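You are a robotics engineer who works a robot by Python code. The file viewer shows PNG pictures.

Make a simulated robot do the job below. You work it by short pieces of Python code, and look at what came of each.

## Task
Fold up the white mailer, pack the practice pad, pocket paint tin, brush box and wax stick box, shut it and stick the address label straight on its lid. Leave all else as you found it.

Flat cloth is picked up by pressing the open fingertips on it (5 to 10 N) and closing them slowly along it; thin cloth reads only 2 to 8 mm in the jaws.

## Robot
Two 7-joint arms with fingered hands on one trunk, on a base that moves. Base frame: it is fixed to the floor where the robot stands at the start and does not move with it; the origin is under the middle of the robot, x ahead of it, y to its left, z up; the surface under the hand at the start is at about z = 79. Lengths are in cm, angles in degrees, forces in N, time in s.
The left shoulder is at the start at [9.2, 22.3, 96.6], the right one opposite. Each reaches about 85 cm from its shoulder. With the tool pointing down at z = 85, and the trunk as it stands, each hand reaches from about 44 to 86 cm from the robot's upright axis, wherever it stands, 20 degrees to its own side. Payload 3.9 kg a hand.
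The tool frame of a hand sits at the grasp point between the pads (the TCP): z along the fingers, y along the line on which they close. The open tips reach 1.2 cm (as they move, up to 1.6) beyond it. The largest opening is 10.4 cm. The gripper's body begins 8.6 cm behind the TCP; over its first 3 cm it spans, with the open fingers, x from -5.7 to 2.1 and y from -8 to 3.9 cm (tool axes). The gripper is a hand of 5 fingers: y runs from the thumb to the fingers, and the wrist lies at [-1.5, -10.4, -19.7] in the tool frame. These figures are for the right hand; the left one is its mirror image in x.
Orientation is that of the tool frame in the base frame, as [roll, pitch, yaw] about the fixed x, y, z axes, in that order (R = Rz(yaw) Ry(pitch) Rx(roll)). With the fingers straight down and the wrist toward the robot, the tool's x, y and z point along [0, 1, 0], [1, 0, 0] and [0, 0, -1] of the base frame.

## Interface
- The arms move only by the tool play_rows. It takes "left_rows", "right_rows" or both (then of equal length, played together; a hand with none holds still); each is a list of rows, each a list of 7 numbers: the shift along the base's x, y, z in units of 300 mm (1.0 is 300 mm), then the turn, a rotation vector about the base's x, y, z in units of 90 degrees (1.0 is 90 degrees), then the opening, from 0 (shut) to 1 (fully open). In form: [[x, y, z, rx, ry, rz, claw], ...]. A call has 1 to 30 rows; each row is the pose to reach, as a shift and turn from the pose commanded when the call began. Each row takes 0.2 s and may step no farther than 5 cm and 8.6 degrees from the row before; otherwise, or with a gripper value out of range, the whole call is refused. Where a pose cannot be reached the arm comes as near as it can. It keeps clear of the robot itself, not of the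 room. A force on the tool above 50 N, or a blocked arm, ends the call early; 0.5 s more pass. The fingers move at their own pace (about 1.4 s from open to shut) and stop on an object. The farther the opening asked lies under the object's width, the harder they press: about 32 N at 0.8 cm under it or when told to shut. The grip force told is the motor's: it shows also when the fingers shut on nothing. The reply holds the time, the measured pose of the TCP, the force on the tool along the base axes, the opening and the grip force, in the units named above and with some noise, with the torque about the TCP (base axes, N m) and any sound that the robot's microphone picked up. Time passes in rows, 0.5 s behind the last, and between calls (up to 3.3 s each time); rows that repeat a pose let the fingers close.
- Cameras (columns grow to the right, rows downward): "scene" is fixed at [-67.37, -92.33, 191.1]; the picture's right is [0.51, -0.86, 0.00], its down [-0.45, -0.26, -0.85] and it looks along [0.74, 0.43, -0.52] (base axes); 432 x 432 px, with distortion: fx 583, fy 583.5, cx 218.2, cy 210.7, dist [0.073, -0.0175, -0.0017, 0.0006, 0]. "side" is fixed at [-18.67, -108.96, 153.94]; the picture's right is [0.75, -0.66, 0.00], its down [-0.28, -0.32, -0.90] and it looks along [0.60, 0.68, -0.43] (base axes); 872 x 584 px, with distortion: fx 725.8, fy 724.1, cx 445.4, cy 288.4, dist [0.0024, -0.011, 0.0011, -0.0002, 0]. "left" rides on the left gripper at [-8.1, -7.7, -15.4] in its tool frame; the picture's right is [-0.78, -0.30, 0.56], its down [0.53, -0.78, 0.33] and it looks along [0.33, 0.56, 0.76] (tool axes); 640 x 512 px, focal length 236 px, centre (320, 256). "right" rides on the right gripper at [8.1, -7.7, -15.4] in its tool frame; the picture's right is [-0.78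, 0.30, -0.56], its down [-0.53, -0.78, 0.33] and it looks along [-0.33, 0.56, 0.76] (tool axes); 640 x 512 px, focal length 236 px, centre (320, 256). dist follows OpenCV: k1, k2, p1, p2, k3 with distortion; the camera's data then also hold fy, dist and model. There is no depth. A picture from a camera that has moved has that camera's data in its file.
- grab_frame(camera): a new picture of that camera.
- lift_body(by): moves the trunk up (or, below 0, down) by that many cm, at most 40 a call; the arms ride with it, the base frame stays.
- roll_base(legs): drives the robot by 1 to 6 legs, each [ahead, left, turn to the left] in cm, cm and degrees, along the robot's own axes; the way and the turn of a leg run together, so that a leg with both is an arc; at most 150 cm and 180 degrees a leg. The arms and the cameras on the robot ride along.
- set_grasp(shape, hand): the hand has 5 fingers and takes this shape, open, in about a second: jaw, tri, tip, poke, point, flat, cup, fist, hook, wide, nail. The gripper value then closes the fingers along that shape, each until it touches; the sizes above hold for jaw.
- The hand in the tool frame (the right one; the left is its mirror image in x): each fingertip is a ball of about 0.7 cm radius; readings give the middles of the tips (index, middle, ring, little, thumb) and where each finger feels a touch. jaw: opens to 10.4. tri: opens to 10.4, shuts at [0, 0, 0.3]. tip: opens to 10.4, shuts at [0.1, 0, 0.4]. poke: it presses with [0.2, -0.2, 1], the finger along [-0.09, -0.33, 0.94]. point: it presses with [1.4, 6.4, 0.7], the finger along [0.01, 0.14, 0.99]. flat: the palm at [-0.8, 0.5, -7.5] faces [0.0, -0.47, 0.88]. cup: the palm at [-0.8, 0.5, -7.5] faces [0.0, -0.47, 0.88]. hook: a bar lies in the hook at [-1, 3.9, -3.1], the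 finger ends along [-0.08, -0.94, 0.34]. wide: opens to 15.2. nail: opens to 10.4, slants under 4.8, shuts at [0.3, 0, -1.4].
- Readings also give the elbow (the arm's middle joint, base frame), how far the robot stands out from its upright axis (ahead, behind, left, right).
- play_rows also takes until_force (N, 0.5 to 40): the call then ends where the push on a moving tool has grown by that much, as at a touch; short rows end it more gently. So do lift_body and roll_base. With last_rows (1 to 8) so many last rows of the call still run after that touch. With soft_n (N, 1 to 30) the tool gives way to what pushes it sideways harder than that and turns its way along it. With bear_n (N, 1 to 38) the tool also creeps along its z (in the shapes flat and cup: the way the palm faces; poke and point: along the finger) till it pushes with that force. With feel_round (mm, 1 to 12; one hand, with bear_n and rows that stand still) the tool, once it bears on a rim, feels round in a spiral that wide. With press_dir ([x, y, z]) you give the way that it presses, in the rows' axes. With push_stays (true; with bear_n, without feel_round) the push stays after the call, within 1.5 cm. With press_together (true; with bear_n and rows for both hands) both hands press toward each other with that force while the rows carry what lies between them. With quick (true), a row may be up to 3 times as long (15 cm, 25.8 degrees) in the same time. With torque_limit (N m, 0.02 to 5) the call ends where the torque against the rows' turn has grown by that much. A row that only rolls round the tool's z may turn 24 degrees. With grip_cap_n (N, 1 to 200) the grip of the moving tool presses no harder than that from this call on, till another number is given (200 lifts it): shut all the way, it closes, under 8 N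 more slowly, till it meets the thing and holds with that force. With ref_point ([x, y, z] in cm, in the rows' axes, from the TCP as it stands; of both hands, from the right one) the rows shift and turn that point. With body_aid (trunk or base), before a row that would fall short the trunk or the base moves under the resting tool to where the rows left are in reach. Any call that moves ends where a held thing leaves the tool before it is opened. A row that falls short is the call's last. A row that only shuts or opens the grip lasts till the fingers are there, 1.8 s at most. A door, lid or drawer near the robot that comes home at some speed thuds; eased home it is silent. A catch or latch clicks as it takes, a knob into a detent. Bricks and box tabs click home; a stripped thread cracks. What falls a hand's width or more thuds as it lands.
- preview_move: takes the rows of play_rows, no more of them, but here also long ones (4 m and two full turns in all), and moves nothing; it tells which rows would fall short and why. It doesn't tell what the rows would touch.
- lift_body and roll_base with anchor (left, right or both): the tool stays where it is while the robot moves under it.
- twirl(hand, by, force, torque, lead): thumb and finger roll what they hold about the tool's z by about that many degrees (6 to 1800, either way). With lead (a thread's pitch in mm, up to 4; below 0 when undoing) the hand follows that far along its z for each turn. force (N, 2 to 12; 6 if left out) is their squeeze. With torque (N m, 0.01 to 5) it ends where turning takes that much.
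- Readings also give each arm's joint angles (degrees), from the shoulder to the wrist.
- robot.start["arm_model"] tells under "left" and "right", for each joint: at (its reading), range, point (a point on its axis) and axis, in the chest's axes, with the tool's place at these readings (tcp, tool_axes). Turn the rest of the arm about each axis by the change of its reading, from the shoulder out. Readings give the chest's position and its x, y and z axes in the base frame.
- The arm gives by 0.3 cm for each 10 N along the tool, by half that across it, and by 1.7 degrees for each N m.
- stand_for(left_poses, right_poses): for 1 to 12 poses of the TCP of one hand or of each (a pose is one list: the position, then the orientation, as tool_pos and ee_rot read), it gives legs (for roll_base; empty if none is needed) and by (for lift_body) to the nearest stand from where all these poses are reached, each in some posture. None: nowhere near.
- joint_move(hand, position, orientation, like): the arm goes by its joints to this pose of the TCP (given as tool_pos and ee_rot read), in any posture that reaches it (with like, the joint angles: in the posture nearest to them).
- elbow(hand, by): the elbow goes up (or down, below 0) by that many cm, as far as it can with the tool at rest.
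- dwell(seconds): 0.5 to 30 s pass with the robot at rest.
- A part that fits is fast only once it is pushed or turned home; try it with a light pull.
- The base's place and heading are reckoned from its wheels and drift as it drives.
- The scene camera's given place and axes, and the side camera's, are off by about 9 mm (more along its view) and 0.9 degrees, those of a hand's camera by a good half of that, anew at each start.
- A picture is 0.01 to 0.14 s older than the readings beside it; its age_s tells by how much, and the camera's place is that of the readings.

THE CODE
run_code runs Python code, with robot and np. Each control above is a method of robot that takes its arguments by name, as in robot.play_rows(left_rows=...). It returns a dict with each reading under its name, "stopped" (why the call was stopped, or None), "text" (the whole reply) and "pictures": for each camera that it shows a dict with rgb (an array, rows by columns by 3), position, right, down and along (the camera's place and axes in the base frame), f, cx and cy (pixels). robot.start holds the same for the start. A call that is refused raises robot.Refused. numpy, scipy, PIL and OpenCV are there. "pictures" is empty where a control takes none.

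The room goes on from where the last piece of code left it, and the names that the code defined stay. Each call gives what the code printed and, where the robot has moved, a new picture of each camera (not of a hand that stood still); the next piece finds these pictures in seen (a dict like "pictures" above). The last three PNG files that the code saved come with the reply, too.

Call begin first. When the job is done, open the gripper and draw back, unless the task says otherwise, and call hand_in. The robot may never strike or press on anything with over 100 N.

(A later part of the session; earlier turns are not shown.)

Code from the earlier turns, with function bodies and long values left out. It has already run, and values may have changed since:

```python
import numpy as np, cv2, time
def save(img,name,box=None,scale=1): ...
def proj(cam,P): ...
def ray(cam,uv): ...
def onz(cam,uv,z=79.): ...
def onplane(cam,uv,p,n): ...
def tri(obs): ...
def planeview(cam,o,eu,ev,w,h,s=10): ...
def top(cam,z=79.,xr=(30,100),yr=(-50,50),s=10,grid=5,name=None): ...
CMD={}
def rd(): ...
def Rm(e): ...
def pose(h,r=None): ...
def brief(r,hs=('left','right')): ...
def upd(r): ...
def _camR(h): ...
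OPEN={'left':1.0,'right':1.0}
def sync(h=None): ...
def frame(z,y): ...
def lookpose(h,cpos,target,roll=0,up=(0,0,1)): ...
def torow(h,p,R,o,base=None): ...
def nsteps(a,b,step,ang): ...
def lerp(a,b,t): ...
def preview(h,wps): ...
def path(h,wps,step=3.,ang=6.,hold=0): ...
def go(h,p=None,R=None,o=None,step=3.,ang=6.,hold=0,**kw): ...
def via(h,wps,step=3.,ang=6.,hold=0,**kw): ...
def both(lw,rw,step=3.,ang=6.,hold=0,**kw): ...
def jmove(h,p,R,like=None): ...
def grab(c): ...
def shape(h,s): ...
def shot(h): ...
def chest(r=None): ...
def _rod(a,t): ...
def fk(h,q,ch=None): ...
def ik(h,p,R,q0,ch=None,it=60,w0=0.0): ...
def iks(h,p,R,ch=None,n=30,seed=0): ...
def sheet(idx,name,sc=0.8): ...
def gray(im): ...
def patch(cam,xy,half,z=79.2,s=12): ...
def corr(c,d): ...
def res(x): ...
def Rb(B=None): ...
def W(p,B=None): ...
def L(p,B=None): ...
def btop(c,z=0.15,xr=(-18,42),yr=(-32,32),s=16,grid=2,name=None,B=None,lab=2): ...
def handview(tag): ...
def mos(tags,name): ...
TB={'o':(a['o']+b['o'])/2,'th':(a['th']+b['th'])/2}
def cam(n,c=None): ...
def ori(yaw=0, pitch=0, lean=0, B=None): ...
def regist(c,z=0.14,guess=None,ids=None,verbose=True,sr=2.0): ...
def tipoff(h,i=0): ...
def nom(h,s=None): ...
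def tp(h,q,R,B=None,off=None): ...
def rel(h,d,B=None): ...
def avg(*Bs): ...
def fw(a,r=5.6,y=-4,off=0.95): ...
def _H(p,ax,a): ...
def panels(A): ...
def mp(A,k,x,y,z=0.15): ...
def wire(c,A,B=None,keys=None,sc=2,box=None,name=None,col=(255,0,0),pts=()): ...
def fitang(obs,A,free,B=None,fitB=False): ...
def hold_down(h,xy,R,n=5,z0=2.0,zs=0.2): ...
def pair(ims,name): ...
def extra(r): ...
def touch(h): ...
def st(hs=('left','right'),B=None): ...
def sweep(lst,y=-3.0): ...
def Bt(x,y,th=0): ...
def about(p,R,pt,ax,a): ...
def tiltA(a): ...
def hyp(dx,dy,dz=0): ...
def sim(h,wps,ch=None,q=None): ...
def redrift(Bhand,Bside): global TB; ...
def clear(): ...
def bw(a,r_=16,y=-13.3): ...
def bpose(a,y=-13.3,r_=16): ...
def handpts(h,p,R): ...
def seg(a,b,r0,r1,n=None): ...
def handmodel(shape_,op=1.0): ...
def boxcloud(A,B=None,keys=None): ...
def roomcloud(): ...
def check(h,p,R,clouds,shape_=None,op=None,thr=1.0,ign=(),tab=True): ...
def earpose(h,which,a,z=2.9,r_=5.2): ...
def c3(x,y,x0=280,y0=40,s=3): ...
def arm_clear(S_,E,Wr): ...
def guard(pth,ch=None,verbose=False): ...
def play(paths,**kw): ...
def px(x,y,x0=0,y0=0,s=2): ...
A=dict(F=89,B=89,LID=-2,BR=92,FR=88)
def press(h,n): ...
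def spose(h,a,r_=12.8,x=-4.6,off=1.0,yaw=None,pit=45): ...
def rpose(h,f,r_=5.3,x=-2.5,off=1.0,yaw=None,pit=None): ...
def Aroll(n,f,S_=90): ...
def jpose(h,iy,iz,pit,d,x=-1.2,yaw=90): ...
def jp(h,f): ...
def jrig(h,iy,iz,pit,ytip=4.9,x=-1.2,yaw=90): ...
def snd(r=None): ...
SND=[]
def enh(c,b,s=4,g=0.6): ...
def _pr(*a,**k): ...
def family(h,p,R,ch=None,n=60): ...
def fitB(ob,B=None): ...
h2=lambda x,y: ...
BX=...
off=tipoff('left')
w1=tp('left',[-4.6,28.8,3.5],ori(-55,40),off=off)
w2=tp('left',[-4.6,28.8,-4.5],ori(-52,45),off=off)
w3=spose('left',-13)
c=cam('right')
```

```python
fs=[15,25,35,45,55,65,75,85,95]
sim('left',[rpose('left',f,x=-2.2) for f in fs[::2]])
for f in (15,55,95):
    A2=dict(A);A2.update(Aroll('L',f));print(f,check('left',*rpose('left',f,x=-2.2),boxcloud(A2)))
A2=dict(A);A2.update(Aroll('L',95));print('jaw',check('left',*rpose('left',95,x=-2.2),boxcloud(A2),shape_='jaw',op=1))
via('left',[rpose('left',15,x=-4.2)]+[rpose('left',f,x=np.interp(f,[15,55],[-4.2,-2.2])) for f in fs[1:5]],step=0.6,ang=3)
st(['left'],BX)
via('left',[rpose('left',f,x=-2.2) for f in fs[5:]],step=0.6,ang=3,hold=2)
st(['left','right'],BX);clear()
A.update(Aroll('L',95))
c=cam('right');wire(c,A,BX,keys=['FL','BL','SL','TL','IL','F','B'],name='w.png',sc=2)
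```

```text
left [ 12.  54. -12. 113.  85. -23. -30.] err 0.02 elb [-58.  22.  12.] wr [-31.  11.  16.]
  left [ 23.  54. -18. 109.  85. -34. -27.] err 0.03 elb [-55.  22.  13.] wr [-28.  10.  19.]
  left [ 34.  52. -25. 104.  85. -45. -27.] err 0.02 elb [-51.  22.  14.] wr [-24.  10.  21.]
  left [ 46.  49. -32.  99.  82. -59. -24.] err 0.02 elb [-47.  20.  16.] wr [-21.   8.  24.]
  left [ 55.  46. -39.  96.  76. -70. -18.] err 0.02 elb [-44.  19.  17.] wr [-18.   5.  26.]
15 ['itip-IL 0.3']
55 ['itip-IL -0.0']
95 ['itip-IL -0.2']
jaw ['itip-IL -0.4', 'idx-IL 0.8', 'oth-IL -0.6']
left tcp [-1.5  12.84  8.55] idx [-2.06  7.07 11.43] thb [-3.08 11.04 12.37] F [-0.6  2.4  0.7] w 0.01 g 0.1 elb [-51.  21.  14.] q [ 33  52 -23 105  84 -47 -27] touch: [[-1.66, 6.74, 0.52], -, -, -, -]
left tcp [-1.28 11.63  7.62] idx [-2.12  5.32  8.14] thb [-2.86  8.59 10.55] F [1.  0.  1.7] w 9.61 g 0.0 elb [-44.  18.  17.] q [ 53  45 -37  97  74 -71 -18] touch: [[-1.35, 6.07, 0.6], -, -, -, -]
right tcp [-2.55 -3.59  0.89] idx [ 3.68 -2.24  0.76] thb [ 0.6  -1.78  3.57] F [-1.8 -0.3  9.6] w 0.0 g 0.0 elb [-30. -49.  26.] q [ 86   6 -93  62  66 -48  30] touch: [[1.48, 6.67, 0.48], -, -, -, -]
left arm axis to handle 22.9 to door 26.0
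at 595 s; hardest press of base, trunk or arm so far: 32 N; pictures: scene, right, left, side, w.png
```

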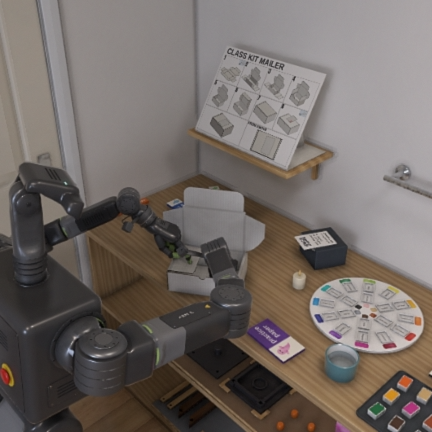

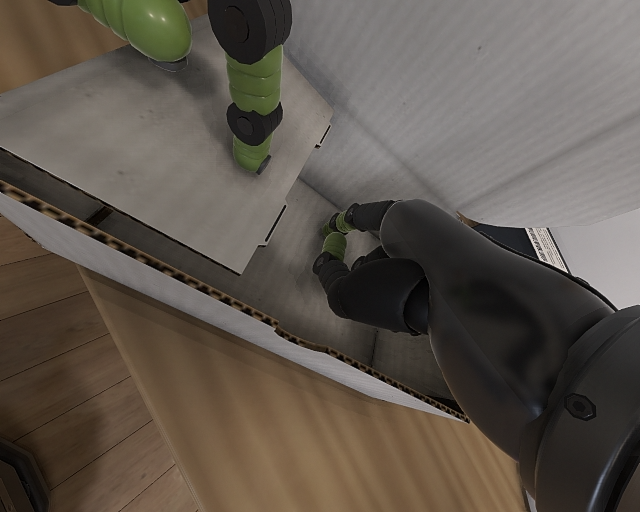

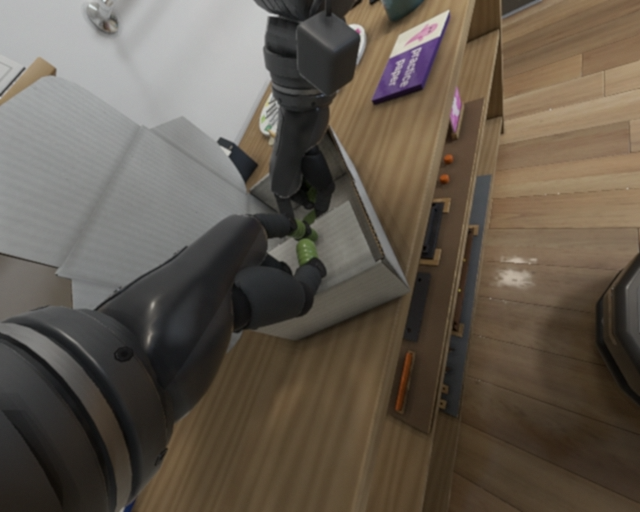

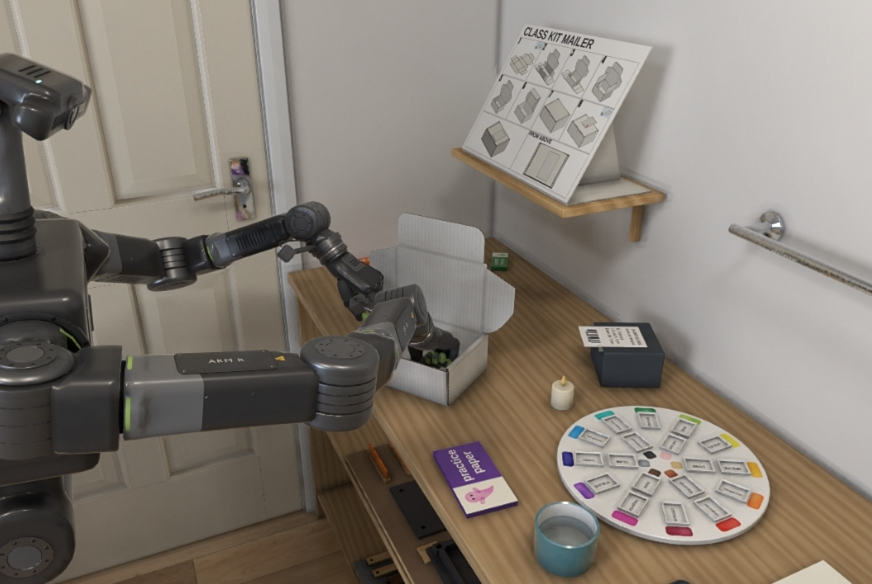

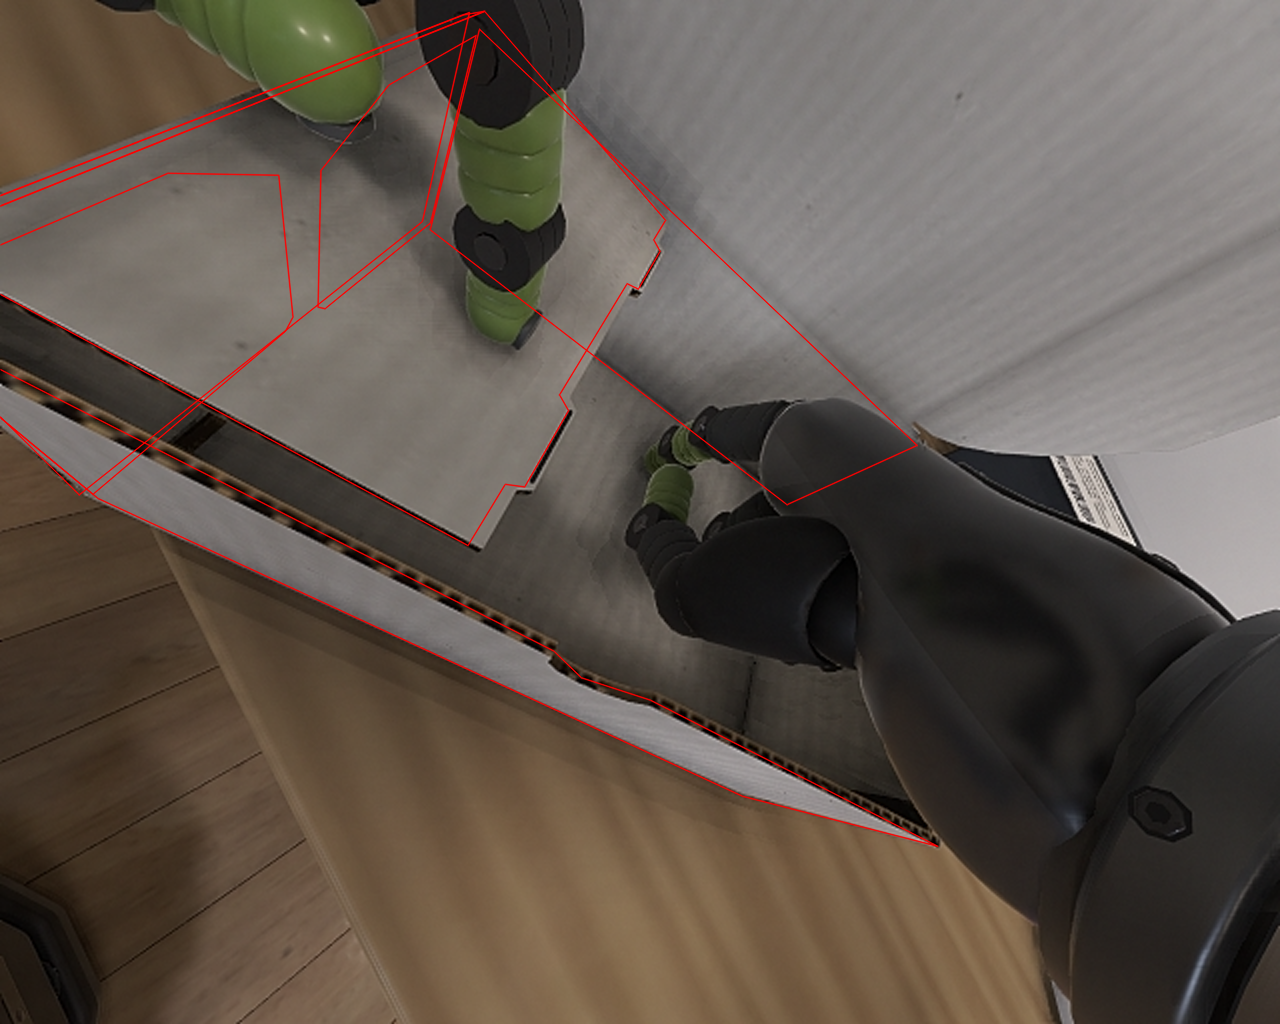

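```python
via('left',[rpose('left',95,x=-2.2,pit=-12,yaw=88,r_=5.4)],step=0.6,ang=3)
st(['left'],BX)
shape('left','jaw')
st(['left','right'],BX);print(rd()['left_fingertips'],OPEN)
c=cam('right');save(c['rgb'],'w.png',(0,0,400,320),2)
```

```text
left tcp [-1.01 11.22  9.35] idx [-2.17  5.07  8.1 ] thb [-2.7   7.55 11.35] F [ 0.8 -1.4  1. ] w 9.61 g 0.1 elb [-38.  15.  20.] q [ 67  38 -45  87  72 -89 -17] touch: [[-1.2, 6.55, 0.59], -, -, -, -]
left tcp [-1.03 11.24  9.38] idx [-1.44  5.5   7.87] thb [-1.37 16.74 10.25] F [0.2 1.1 1.7] w 9.23 g 0.0 elb [-38.  15.  20.] q [ 67  38 -45  87  72 -89 -17] touch: [-, [1.06, 5.07, 1.19], -, -, -]
right tcp [-2.55 -3.58  0.87] idx [ 3.74 -2.22  0.88] thb [ 0.6  -1.77  3.55] F [-1.3 -0.9 10. ] w 9.58 g 0.0 elb [-30. -49.  26.] q [ 86   6 -93  62  66 -48  30] touch: [[1.54, 6.69, 0.49], -, -, -, -]
[[-0.64, 5.91, 0.3], [1.07, 5.0, 0.42], [2.85, 5.18, 0.2], [4.44, 4.51, -1.41], [-0.12, -5.57, 0.28]] {'left': 1.0, 'right': 1.0}
at 599 s; hardest press of base, trunk or arm so far: 32 N; pictures: scene, left, side, w.png
```

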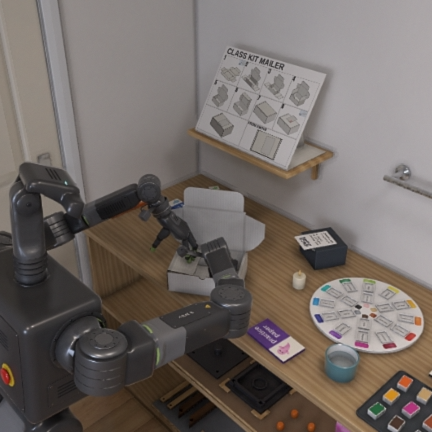

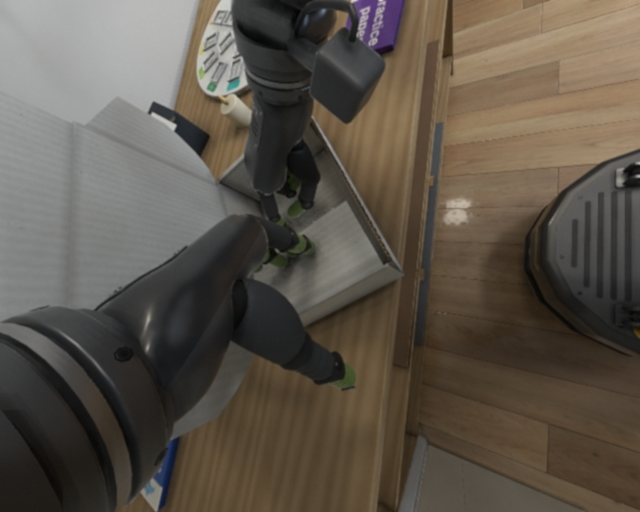

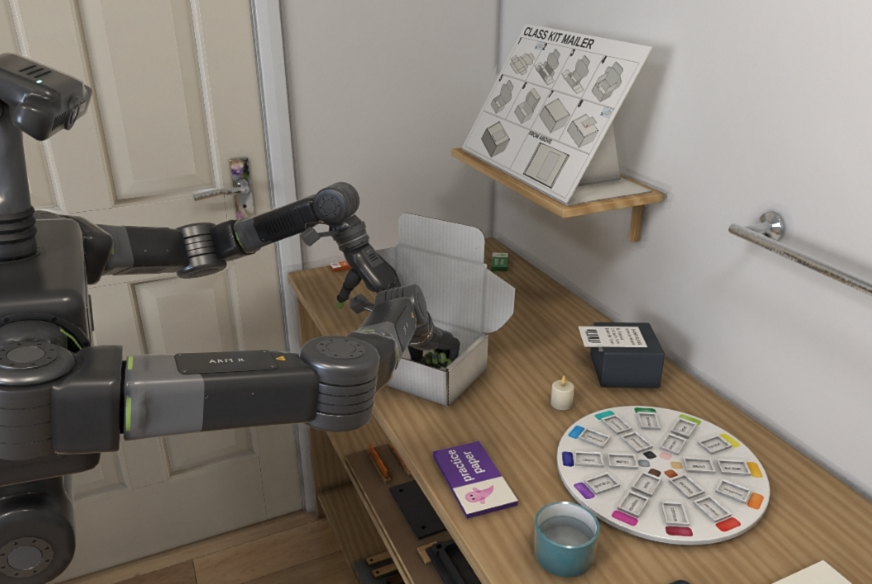

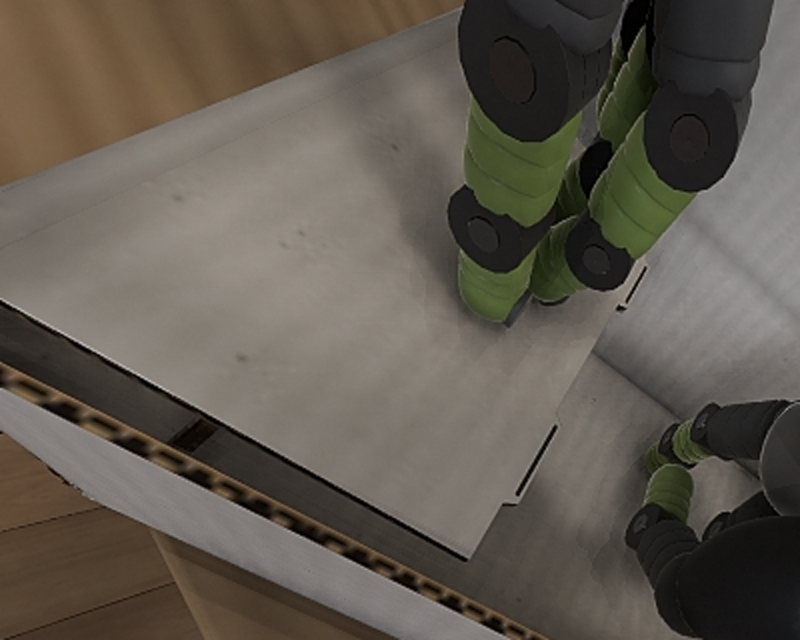

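```python
for iy,iz,pit in [(5.5,6.2,-10),(6.2,4.3,-8),(6.9,3.5,-8),(7.5,3.1,-9)]:
    p,R=jrig('left',iy,iz,pit,ytip=5.7)
    go('left',p,R,step=0.35,hold=2)
    st(['left'],BX)
st(['right'],BX)
c=cam('right');save(c['rgb'],'w.png',(0,0,400,320),2)
```

```text
left tcp [-1.31 11.02  7.57] idx [-1.92  5.4   6.27] thb [-1.34 16.88  8.43] F [ 0.6 -0.1  1.3] w 10.3 g 0.1 elb [-39.  15.  19.] q [ 64  38 -45  88  72 -86 -20] touch: [-, [0.85, 5.95, 1.22], -, -, -]
left tcp [-1.05 11.74  5.51] idx [-1.63  6.    4.35] thb [-1.08 17.63  6.17] F [ 0.2 -0.6  2.3] w 10.4 g 0.1 elb [-40.  16.  18.] q [ 61  40 -44  89  72 -82 -22] touch: [[-0.58, 5.46, 0.8], [1.08, 5.63, 0.96], -, -, -]
left tcp [-1.19 12.55  4.8 ] idx [-1.73  6.93  3.7 ] thb [-1.22 18.44  5.45] F [ 0.3 -1.9  1.5] w 10.25 g 0.1 elb [-41.  16.  18.] q [ 59  41 -43  90  72 -81 -22] touch: [[-0.55, 5.36, 0.76], [1.07, 5.42, 0.88], -, -, -]
left tcp [-1.35 13.    4.39] idx [-1.95  7.23  3.34] thb [-1.37 18.87  5.13] F [ 0.5 -1.1  2.1] w 10.39 g 0.1 elb [-41.  16.  18.] q [ 59  42 -44  90  73 -82 -22] touch: [[-0.61, 5.5, 0.56], [1.14, 5.59, 0.82], -, -, -]
right tcp [-2.56 -3.6   0.89] idx [ 3.76 -2.17  0.87] thb [ 0.59 -1.78  3.57] F [-1.9 -0.4  9.8] w 0.01 g 0.0 elb [-30. -49.  26.] q [ 86   6 -93  62  66 -48  30] touch: [[1.44, 6.51, 0.54], -, -, -, -]
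at 606 s; hardest press of base, trunk or arm so far: 32 N; pictures: scene, left, side, w.png
```

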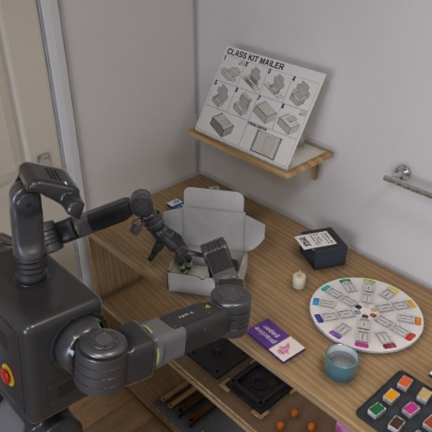

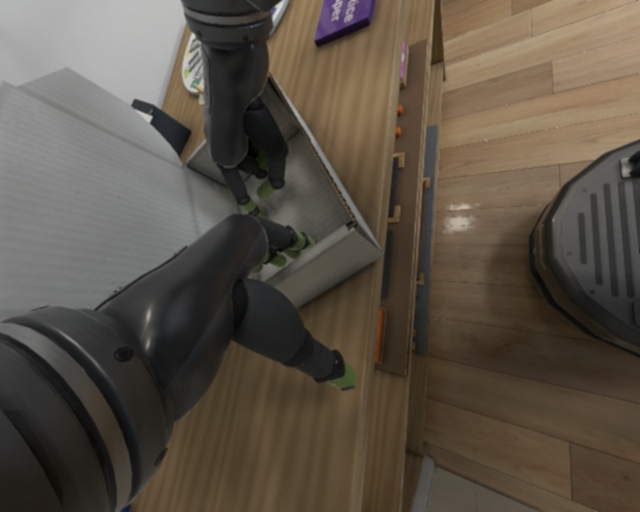

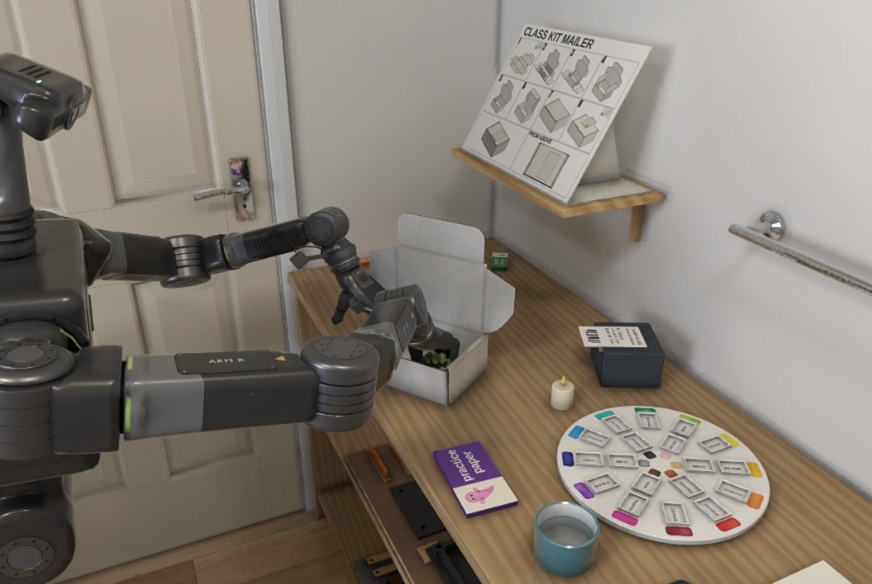

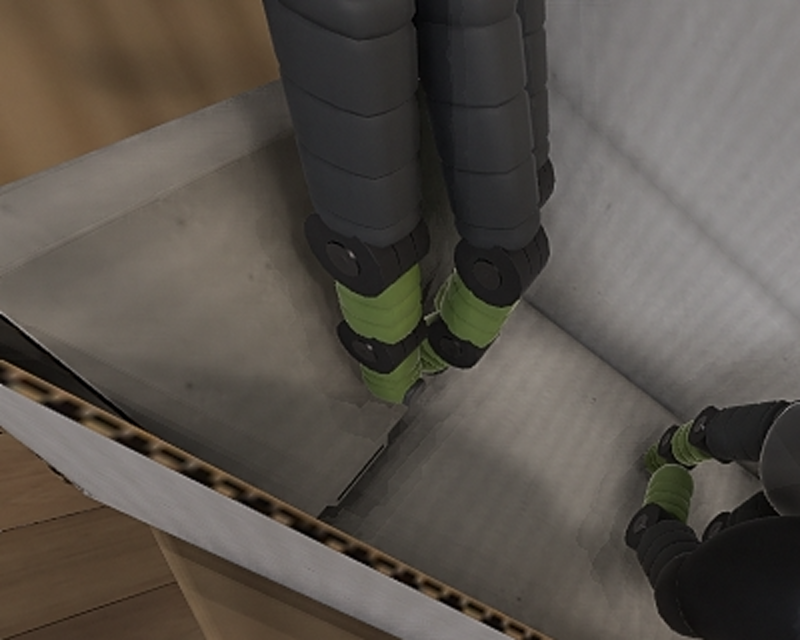

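```python
p,R=jrig('left',8.0,3.0,-10,ytip=5.7)
go('left',p,R,step=0.3,hold=2,grip_cap_n=30);st(['left'],BX)
for o in [0.9,0.8,0.7,0.6,0.5,0.4,0.3]:
    yt=0.7+5.2*o
    p,R=jrig('left',8.15,2.75,np.interp(o,[0.22,0.7],[-6,-10]),ytip=yt)
    go('left',p,R,o=o,step=0.3,hold=2)
    st(['left'],BX)
st(['right'],BX)
```

```text
left tcp [-1.22 13.56  4.39] idx [-1.81  7.87  3.02] thb [-1.25 19.42  5.27] F [ 0.3 -2.3 -0.4] w 10.24 g 0.1 elb [-41.  17.  18.] q [ 59  42 -44  90  72 -83 -22] touch: [[-0.62, 5.32, 0.61], [1.04, 5.39, 0.72], -, -, -]
left tcp [-1.12 13.24  4.2 ] idx [-1.82  7.89  2.85] thb [-1.17 18.25  4.71] F [-0.3 -3.1  1.3] w 9.34 g 0.0 elb [-41.  17.  18.] q [ 59  41 -44  89  72 -82 -22] touch: [[-0.54, 5.12, 0.7], [1.11, 4.98, 0.69], -, -, -]
left tcp [-1.31 12.93  3.98] idx [-1.93  7.78  2.58] thb [-1.33 17.49  4.26] F [ 0.1 -0.9  1. ] w 9.35 g 4.8 elb [-41.  16.  17.] q [ 60  41 -44  89  72 -82 -22] touch: [[-0.58, 4.84, 0.87], [1.04, 4.7, 0.61], [2.81, 4.54, 0.31], -, -]
left tcp [-1.26 12.27  4.02] idx [-1.87  7.24  2.59] thb [-1.38 16.64  4.39] F [-0.1 -0.7  0.4] w 9.25 g 5.1 elb [-40.  16.  17.] q [ 60  40 -45  88  71 -82 -22] touch: [[-0.63, 4.71, 0.82], [1.09, 4.78, 0.85], -, -, -]
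left tcp [-1.2  11.88  3.79] idx [-1.8   6.83  2.46] thb [-1.33 16.26  4.07] F [ 0.  -0.5  0.7] w 9.17 g 5.2 elb [-40.  16.  17.] q [ 59  40 -45  88  71 -81 -22] touch: [[-0.63, 4.64, 0.9], -, -, -, -]
left tcp [-1.17 11.42  3.79] idx [-1.77  6.43  2.56] thb [-1.29 15.81  4.03] F [ 0.3 -0.5  0.6] w 9.17 g 5.2 elb [-40.  15.  17.] q [ 59  39 -45  88  71 -81 -22] touch: [[-0.59, 4.69, 1.0], -, -, -, -]
left tcp [-1.07 10.71  3.61] idx [-1.66  5.7   2.46] thb [-1.2  15.1   3.78] F [-0.3 -0.3  0.5] w 9.17 g 5.2 elb [-40.  15.  17.] q [ 59  38 -44  87  71 -80 -22] touch: [[-0.59, 4.69, 0.99], -, -, -, -]
left tcp [-1.1  10.36  3.54] idx [-1.7   5.34  2.46] thb [-1.02 14.73  3.71] F [ 0.  -0.3  0.4] w 8.68 g 5.1 elb [-40.  15.  17.] q [ 59  38 -44  87  70 -79 -22] touch: [[-0.6, 4.53, 0.89], -, -, -, -]
right tcp [-2.41 -3.52  0.87] idx [ 3.85 -2.12  0.83] thb [ 0.74 -1.7   3.55] F [-1.  -0.2  9.2] w 9.59 g 0.1 elb [-30. -49.  26.] q [ 86   6 -93  62  66 -48  30] touch: [[1.46, 6.71, 0.57], -, -, -, -]
at 616 s; hardest press of base, trunk or arm so far: 32 N; pictures: scene, right, left, side
```

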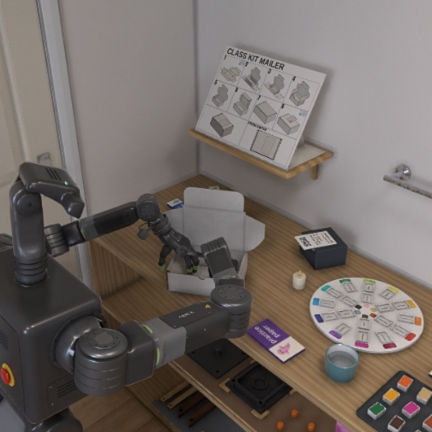

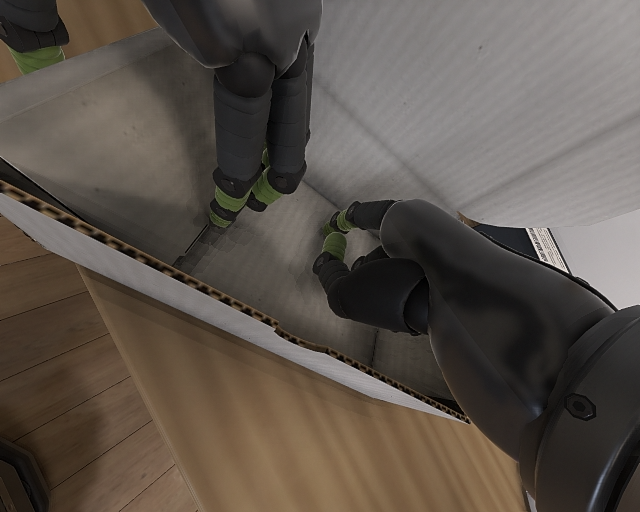

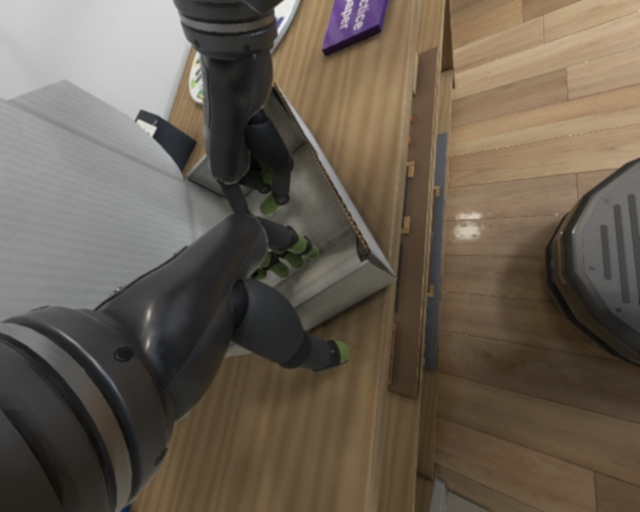

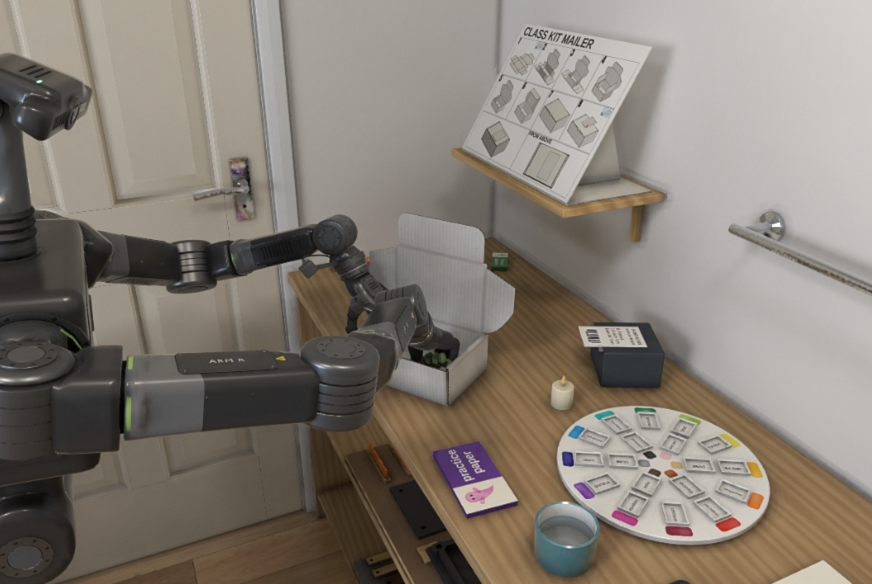

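```python
press('right',13)
for iy,iz,pit in [(5.9,3.0,-7),(6.8,3.1,-8),(7.6,3.0,-9),(8.2,2.9,-10),(8.6,2.9,-10)]:
    p,R=jrig('left',iy,iz,pit,ytip=5.15,yaw=96,x=-0.5)
    go('left',p,R,step=0.3,hold=2)
    st(['left'],BX)
st(['right'],BX)
c=cam('right');save(c['rgb'],'w.png',(0,0,400,320),2)
```

```text
right tcp [-2.39 -3.54  0.85] idx [ 3.79 -2.13  0.82] thb [ 0.74 -1.74  3.56] F [-2.1 -0.5 12.1] w 0.0 g 0.1 elb [-30. -50.  26.] q [ 85   6 -93  62  65 -48  31] touch: [[1.47, 6.77, 0.56], -, -, -, -]
left tcp [-0.14 10.72  3.98] idx [-0.92  8.6   3.26] thb [ 0.09 13.11  4.02] F [-0.8 -1.8  1.3] w 3.2 g 0.0 elb [-40.  15.  17.] q [ 61  38 -44  83  74 -81 -30] touch: [[-0.62, 1.77, 0.72], -, -, -, -]
STOPPED: stopped in row 6 (left hand): the held thing left the tool; the commanded pose is now the measured one
left tcp [-0.01 11.76  4.23] idx [-0.82  9.66  3.48] thb [ 0.27 14.15  4.3 ] F [ 0.5 -3.5  0.2] w 3.17 g 0.1 elb [-40.  15.  17.] q [ 61  39 -44  84  75 -82 -31] touch: [[-0.6, 1.79, 0.66], [1.14, 1.8, 0.64], -, -, -]
left tcp [-0.11 12.31  4.37] idx [-0.9  10.    3.68] thb [ 0.17 14.7   4.47] F [ 0.8 -7.5  1.9] w 3.31 g 0.0 elb [-40.  16.  18.] q [ 61  39 -44  84  75 -83 -31] touch: [[-0.72, 1.9, 0.58], [1.11, 1.87, 0.71], -, -, -]
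left tcp [ 0.11 12.75  4.49] idx [-0.68 10.44  3.78] thb [ 0.39 15.13  4.62] F [  0.1 -12.    1.9] w 3.27 g 0.1 elb [-40.  16.  18.] q [ 61  40 -44  85  75 -83 -31] touch: [[-0.56, 1.96, 0.67], [0.87, 1.95, 0.76], -, -, -]
left tcp [-0.05 13.06  4.3 ] idx [-0.83 10.94  3.48] thb [ 0.23 15.45  4.43] F [ -0.1 -14.3   0.6] w 3.31 g 0.1 elb [-40.  16.  18.] q [ 60  40 -44  86  75 -83 -31] touch: [[-0.55, 2.01, 0.59], [1.01, 2.02, 0.78], -, -, -]
right tcp [-2.26 -2.58  0.76] idx [ 4.   -1.    0.81] thb [ 0.81 -0.67  3.47] F [-0.5 13.4  2.2] w 9.58 g 0.1 elb [-30. -50.  25.] q [ 86   5 -94  63  64 -48  31] touch: [[1.43, 6.31, 0.49], -, -, [-5.2, 1.6, -6.5], -]
at 627 s; hardest press of base, trunk or arm so far: 32 N; pictures: scene, right, left, side, w.png
```

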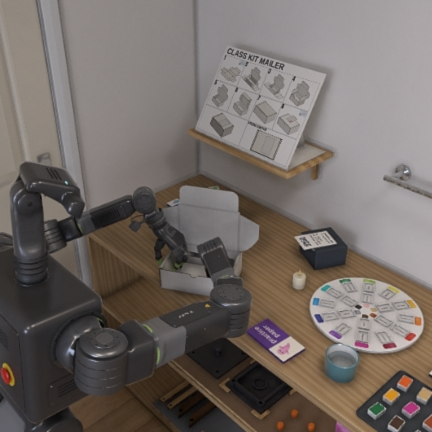

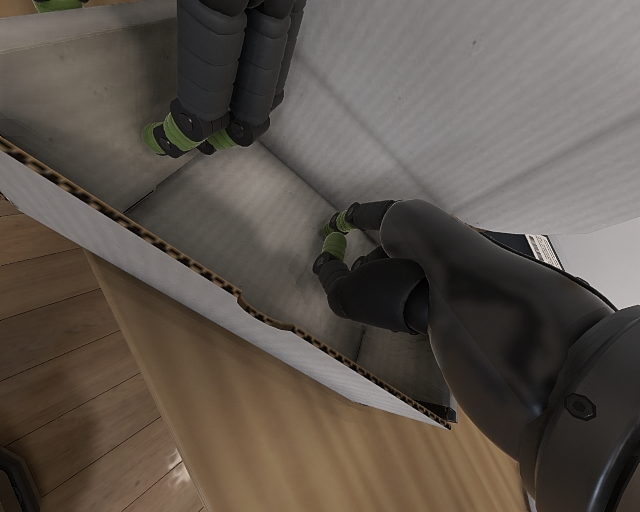

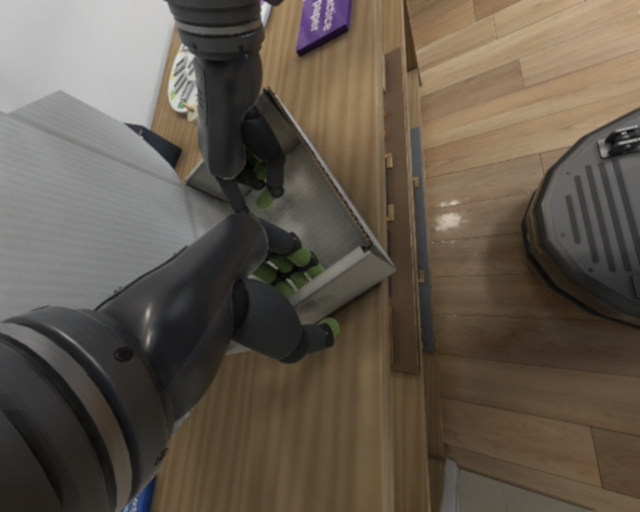

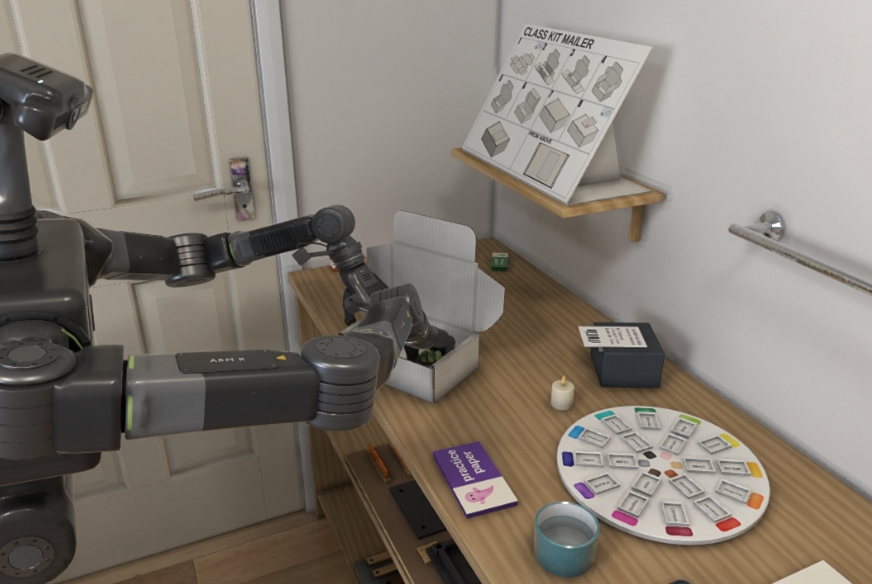

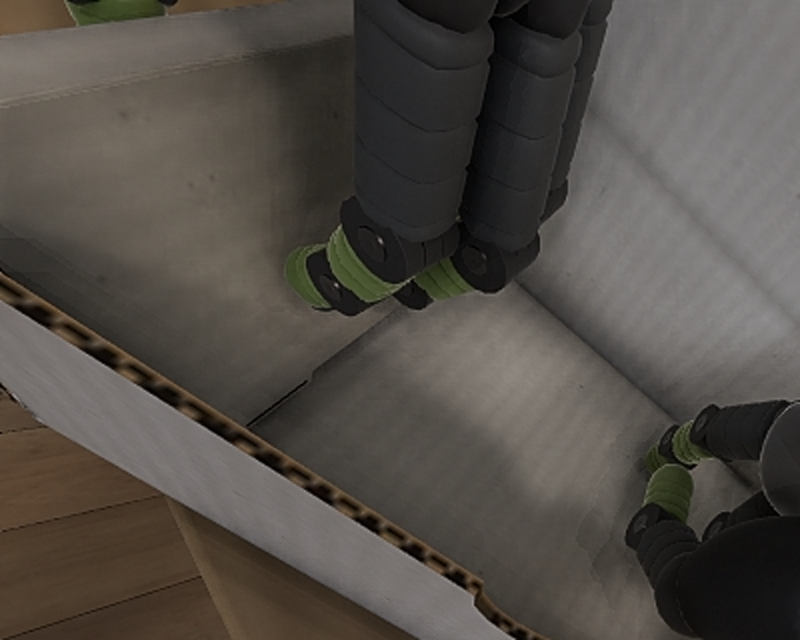

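```python
R=ori(-96,-6)
go('left',W([-0.3,12.1,3.6],BX),R,step=0.25,hold=2)
st(['left','right'],BX)
go('left',W([-0.3,12.1,3.5],BX),R,o=0.12,step=0.25,hold=4,grip_cap_n=32)
st(['left','right'],BX)
go('left',W([-0.3,12.3,3.4],BX),R,o=0.0,step=0.25,hold=5)
st(['left','right'],BX)
c=cam('right');save(c['rgb'],'w.png',(0,0,400,320),2)
```

```text
left tcp [-0.34 12.04  3.84] idx [-1.17 10.13  3.24] thb [-0.07 14.43  3.81] F [ 0.1 -3.5  4.1] w 3.14 g 0.1 elb [-41.  16.  17.] q [ 58  40 -42  85  76 -80 -32] touch: [[-0.56, 1.73, 0.61], -, -, -, -]
right tcp [-2.23 -2.99  0.9 ] idx [ 4.02 -1.54  1.02] thb [ 0.87 -1.11  3.6 ] F [0.2 6.4 2.7] w 9.58 g 0.1 elb [-30. -50.  25.] q [ 85   5 -93  62  64 -48  31] touch: [[1.54, 6.41, 0.63], -, -, [-5.2, 1.58, -6.52], -]
left tcp [-0.34 12.04  3.5 ] idx [-0.97 10.63  3.04] thb [-0.41 12.58  3.58] F [-0.2 -1.2  1.7] w 1.49 g 13.2 elb [-41.  16.  17.] q [ 58  40 -42  85  76 -80 -32] touch: [[-0.63, 1.08, 0.46], [0.99, 0.91, 0.34], [2.75, 0.73, -0.01], -, [-0.09, -0.01, -0.04]]
right tcp [-2.35 -3.42  0.77] idx [ 3.89 -2.02  0.77] thb [ 0.77 -1.61  3.48] F [0.1 2.4 2.6] w 0.0 g 0.0 elb [-30. -50.  25.] q [ 85   6 -93  62  65 -48  31] touch: [[1.44, 6.22, 0.47], -, -, -, -]
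left tcp [-0.5  12.05  3.49] idx [-1.23 10.78  2.98] thb [-0.52 12.44  3.45] F [-1.1 -1.6  2.1] w 1.09 g 31.7 elb [-41.  16.  17.] q [ 58  40 -42  86  76 -80 -32] touch: [[-0.57, 1.02, 0.35], [1.09, 0.84, 0.3], [2.67, 0.85, 0.01], -, [0.04, -0.04, -0.05]]
right tcp [-2.35 -3.42  0.75] idx [ 3.89 -2.01  0.75] thb [ 0.77 -1.6   3.47] F [-0.   0.6  2.1] w 9.61 g 0.0 elb [-30. -50.  25.] q [ 85   6 -93  62  65 -48  30] touch: [[1.38, 6.45, 0.56], -, -, -, -]
at 634 s; hardest press of base, trunk or arm so far: 32 N; pictures: scene, right, left, side, w.png
```

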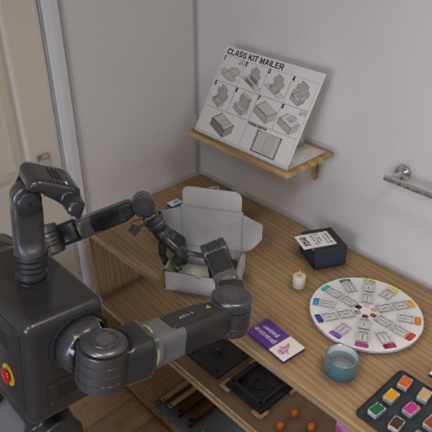

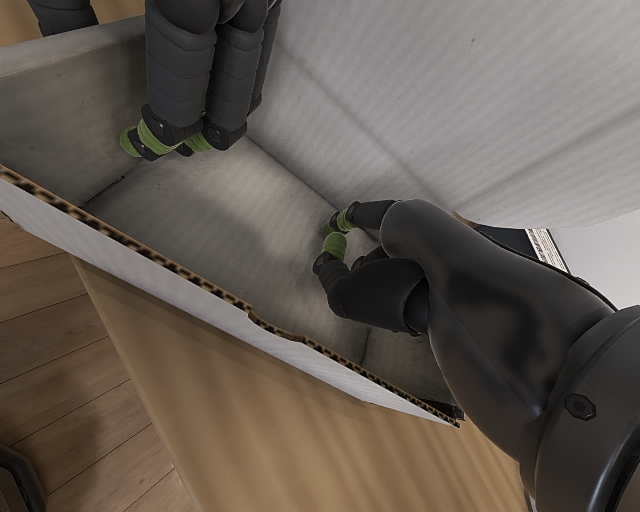

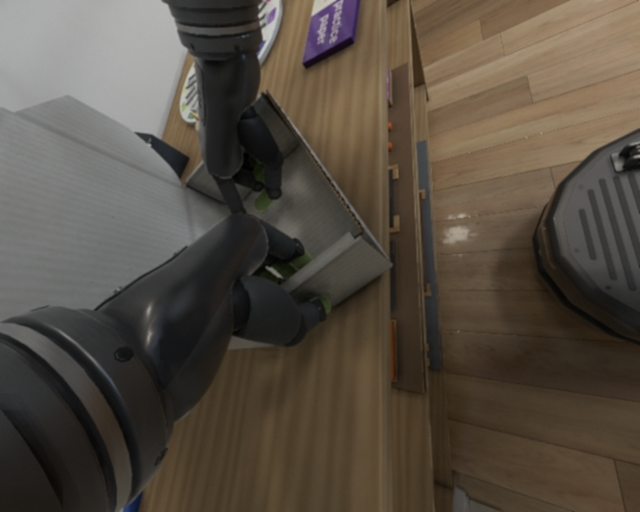

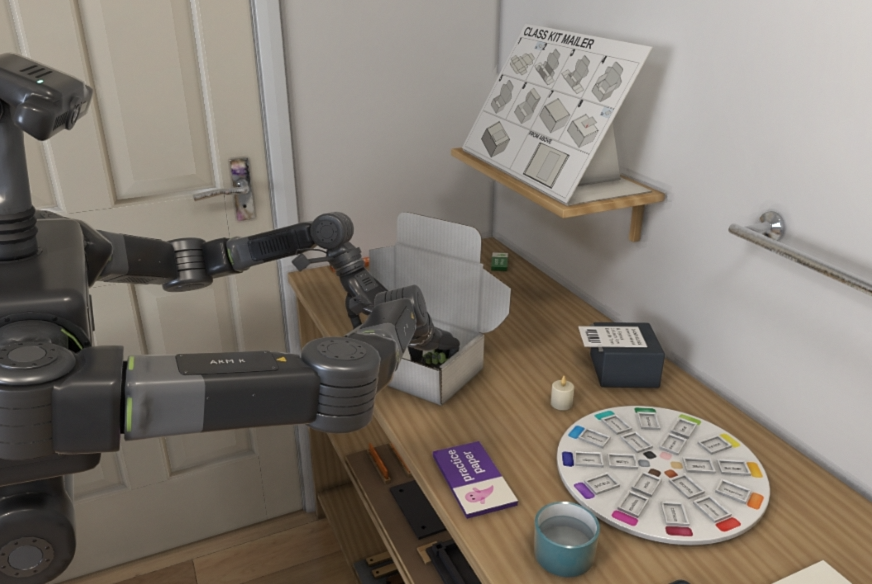

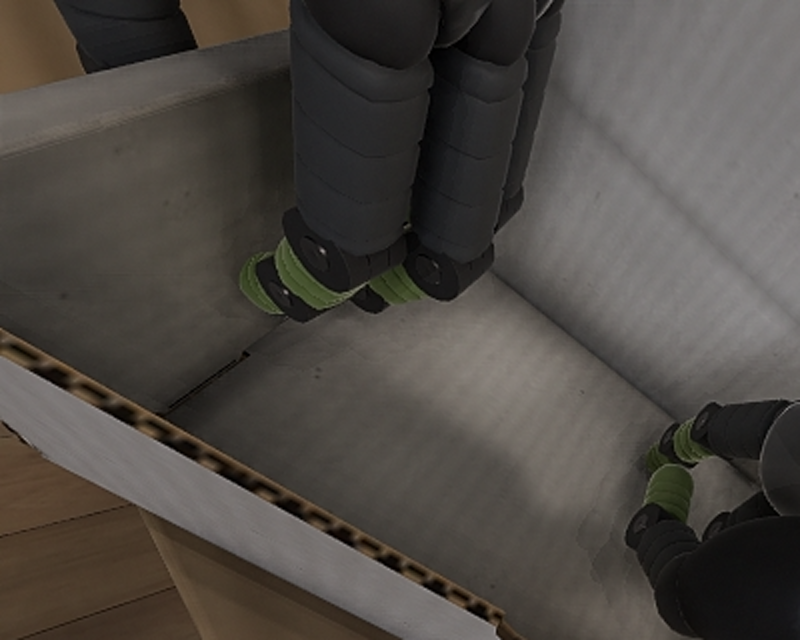

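```python
press('right',7)
p,R=CMD['left']
go('left',p,R,o=0.3,hold=5)
st(['left','right'],BX)
c=cam('right');save(c['rgb'],'w.png',(0,0,400,320),2)
print(SND)
```

```text
right tcp [-2.42 -3.44  0.8 ] idx [ 3.88 -1.98  0.94] thb [ 0.67 -1.63  3.55] F [-1.9  0.8  6.5] w 0.0 g 0.1 elb [-30. -50.  25.] q [ 85   6 -93  62  64 -47  31] touch: [[1.46, 6.67, 0.53], -, -, [-5.46, 1.61, -6.67], -]
  >> heard: click, click
left tcp [-0.34 12.09  3.5 ] idx [-1.06 10.01  2.89] thb [-0.18 14.43  3.5 ] F [ 0.3 -0.9  0.2] w 3.22 g 0.0 elb [-41.  16.  17.] q [ 58  40 -42  85  76 -80 -32] 
right tcp [-2.39 -3.4   0.81] idx [ 3.91 -1.94  0.95] thb [ 0.7  -1.59  3.56] F [-1.1  0.7  6.2] w 9.59 g 0.0 elb [-30. -50.  25.] q [ 85   6 -93  62  64 -47  31] touch: [[1.46, 6.67, 0.46], -, -, [-5.5, 1.56, -6.71], -]
[(507.1, 'heard', 'click, click'), (638.4, 'click, click')]
at 638 s; hardest press of base, trunk or arm so far: 32 N; pictures: scene, left, side, w.png
```

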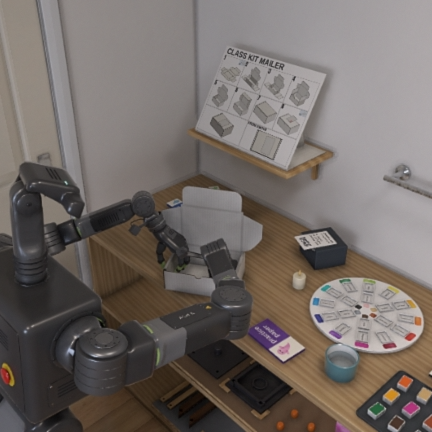

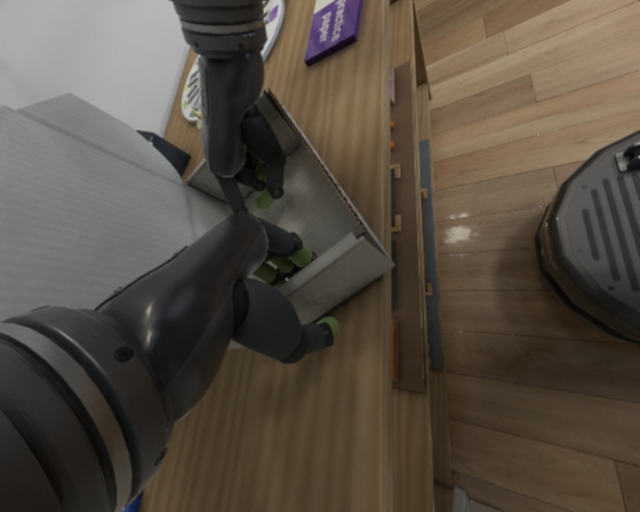

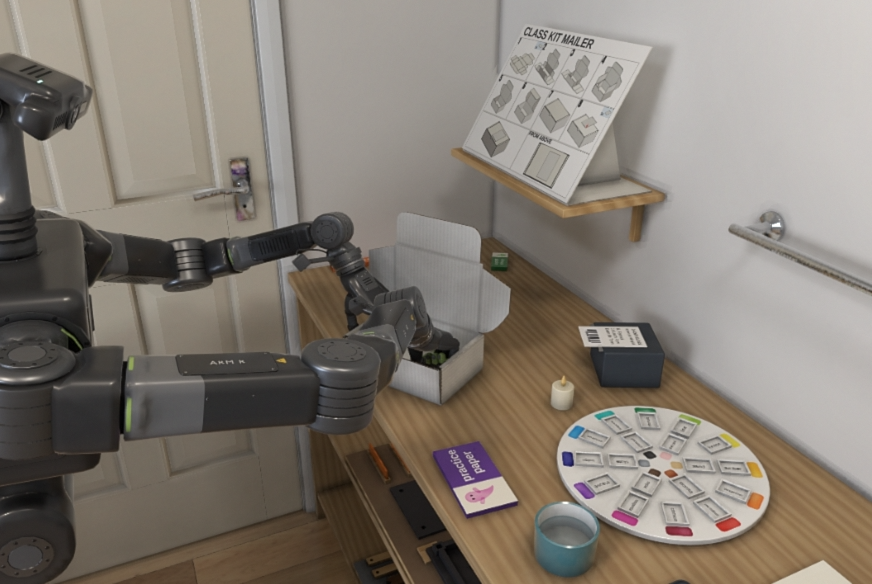

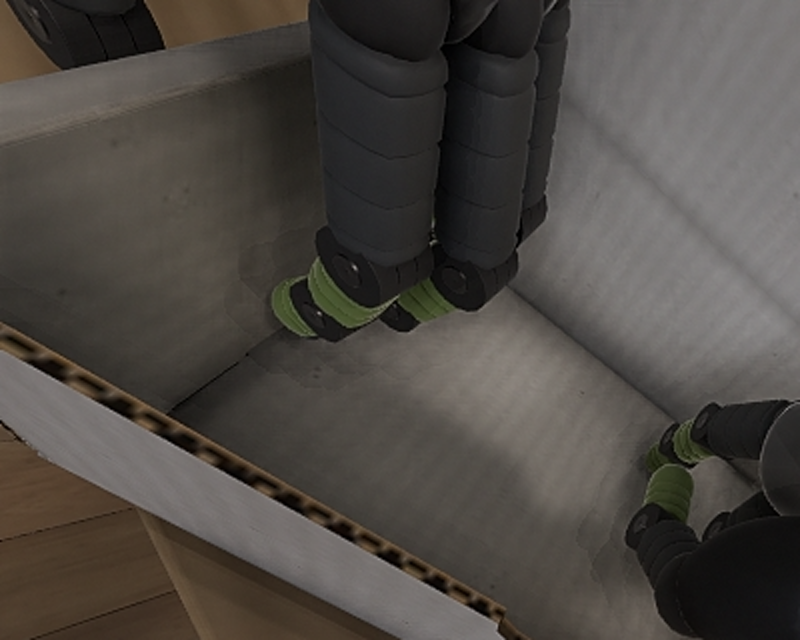

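```python
A.update(Aroll('L',180));A['F']=89
p,R=CMD['left']
go('left',p,R,o=0.4,hold=2)
go('left',p+[0,0,9],R,step=1.5)
pr,Rr=CMD['right']
go('right',pr+Rb(BX).apply([-0.3,0.8,1.2]),Rr,step=0.3)
go('right',pr+Rb(BX).apply([-0.8,1.5,11]),Rr,step=1.5)
st(['left','right'],BX)
pk=(W([-20,12,14],TB),ori(-15,15,B=TB))
sim('left',[pk]);go('left',*pk,step=2.5,ang=6);st(['left'],TB);clear()
shape('right','jaw')
c=cam('right');wire(c,A,BX,name='w.png',sc=2)
```

```text
left tcp [-0.37 12.24 12.54] idx [-1.32  9.66 11.85] thb [-0.13 15.07 12.64] F [-0.5 -0.3  0.1] w 4.21 g 0.1 elb [-39.  16.  21.] q [ 67  40 -40  87  79 -90 -27] 
right tcp [-3.24 -1.81 11.57] idx [ 2.96 -0.49 11.52] thb [-0.11  0.02 14.27] F [-0.4  0.2 -0.8] w 0.02 g 0.1 elb [-29. -51.  31.] q [ 94   8 -88  70  70 -59  33] 
  left [ 15. 102. -20. 119.  76. -25.  25.] err 0.02 elb [-62.  28.  38.] wr [-34.  17.  30.]
left tcp [-19.99  11.98  13.97] idx [-17.53  10.61  14.28] thb [-22.6   12.62  13.04] F [-0.1  0.5  0.3] w 4.21 g 0.0 elb [-62.  28.  38.] q [ 19 102 -23 120  76 -26  25] 
left arm axis to handle 21.5 to door 16.2
at 648 s; hardest press of base, trunk or arm so far: 32 N; pictures: scene, right, left, side, w.png
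```

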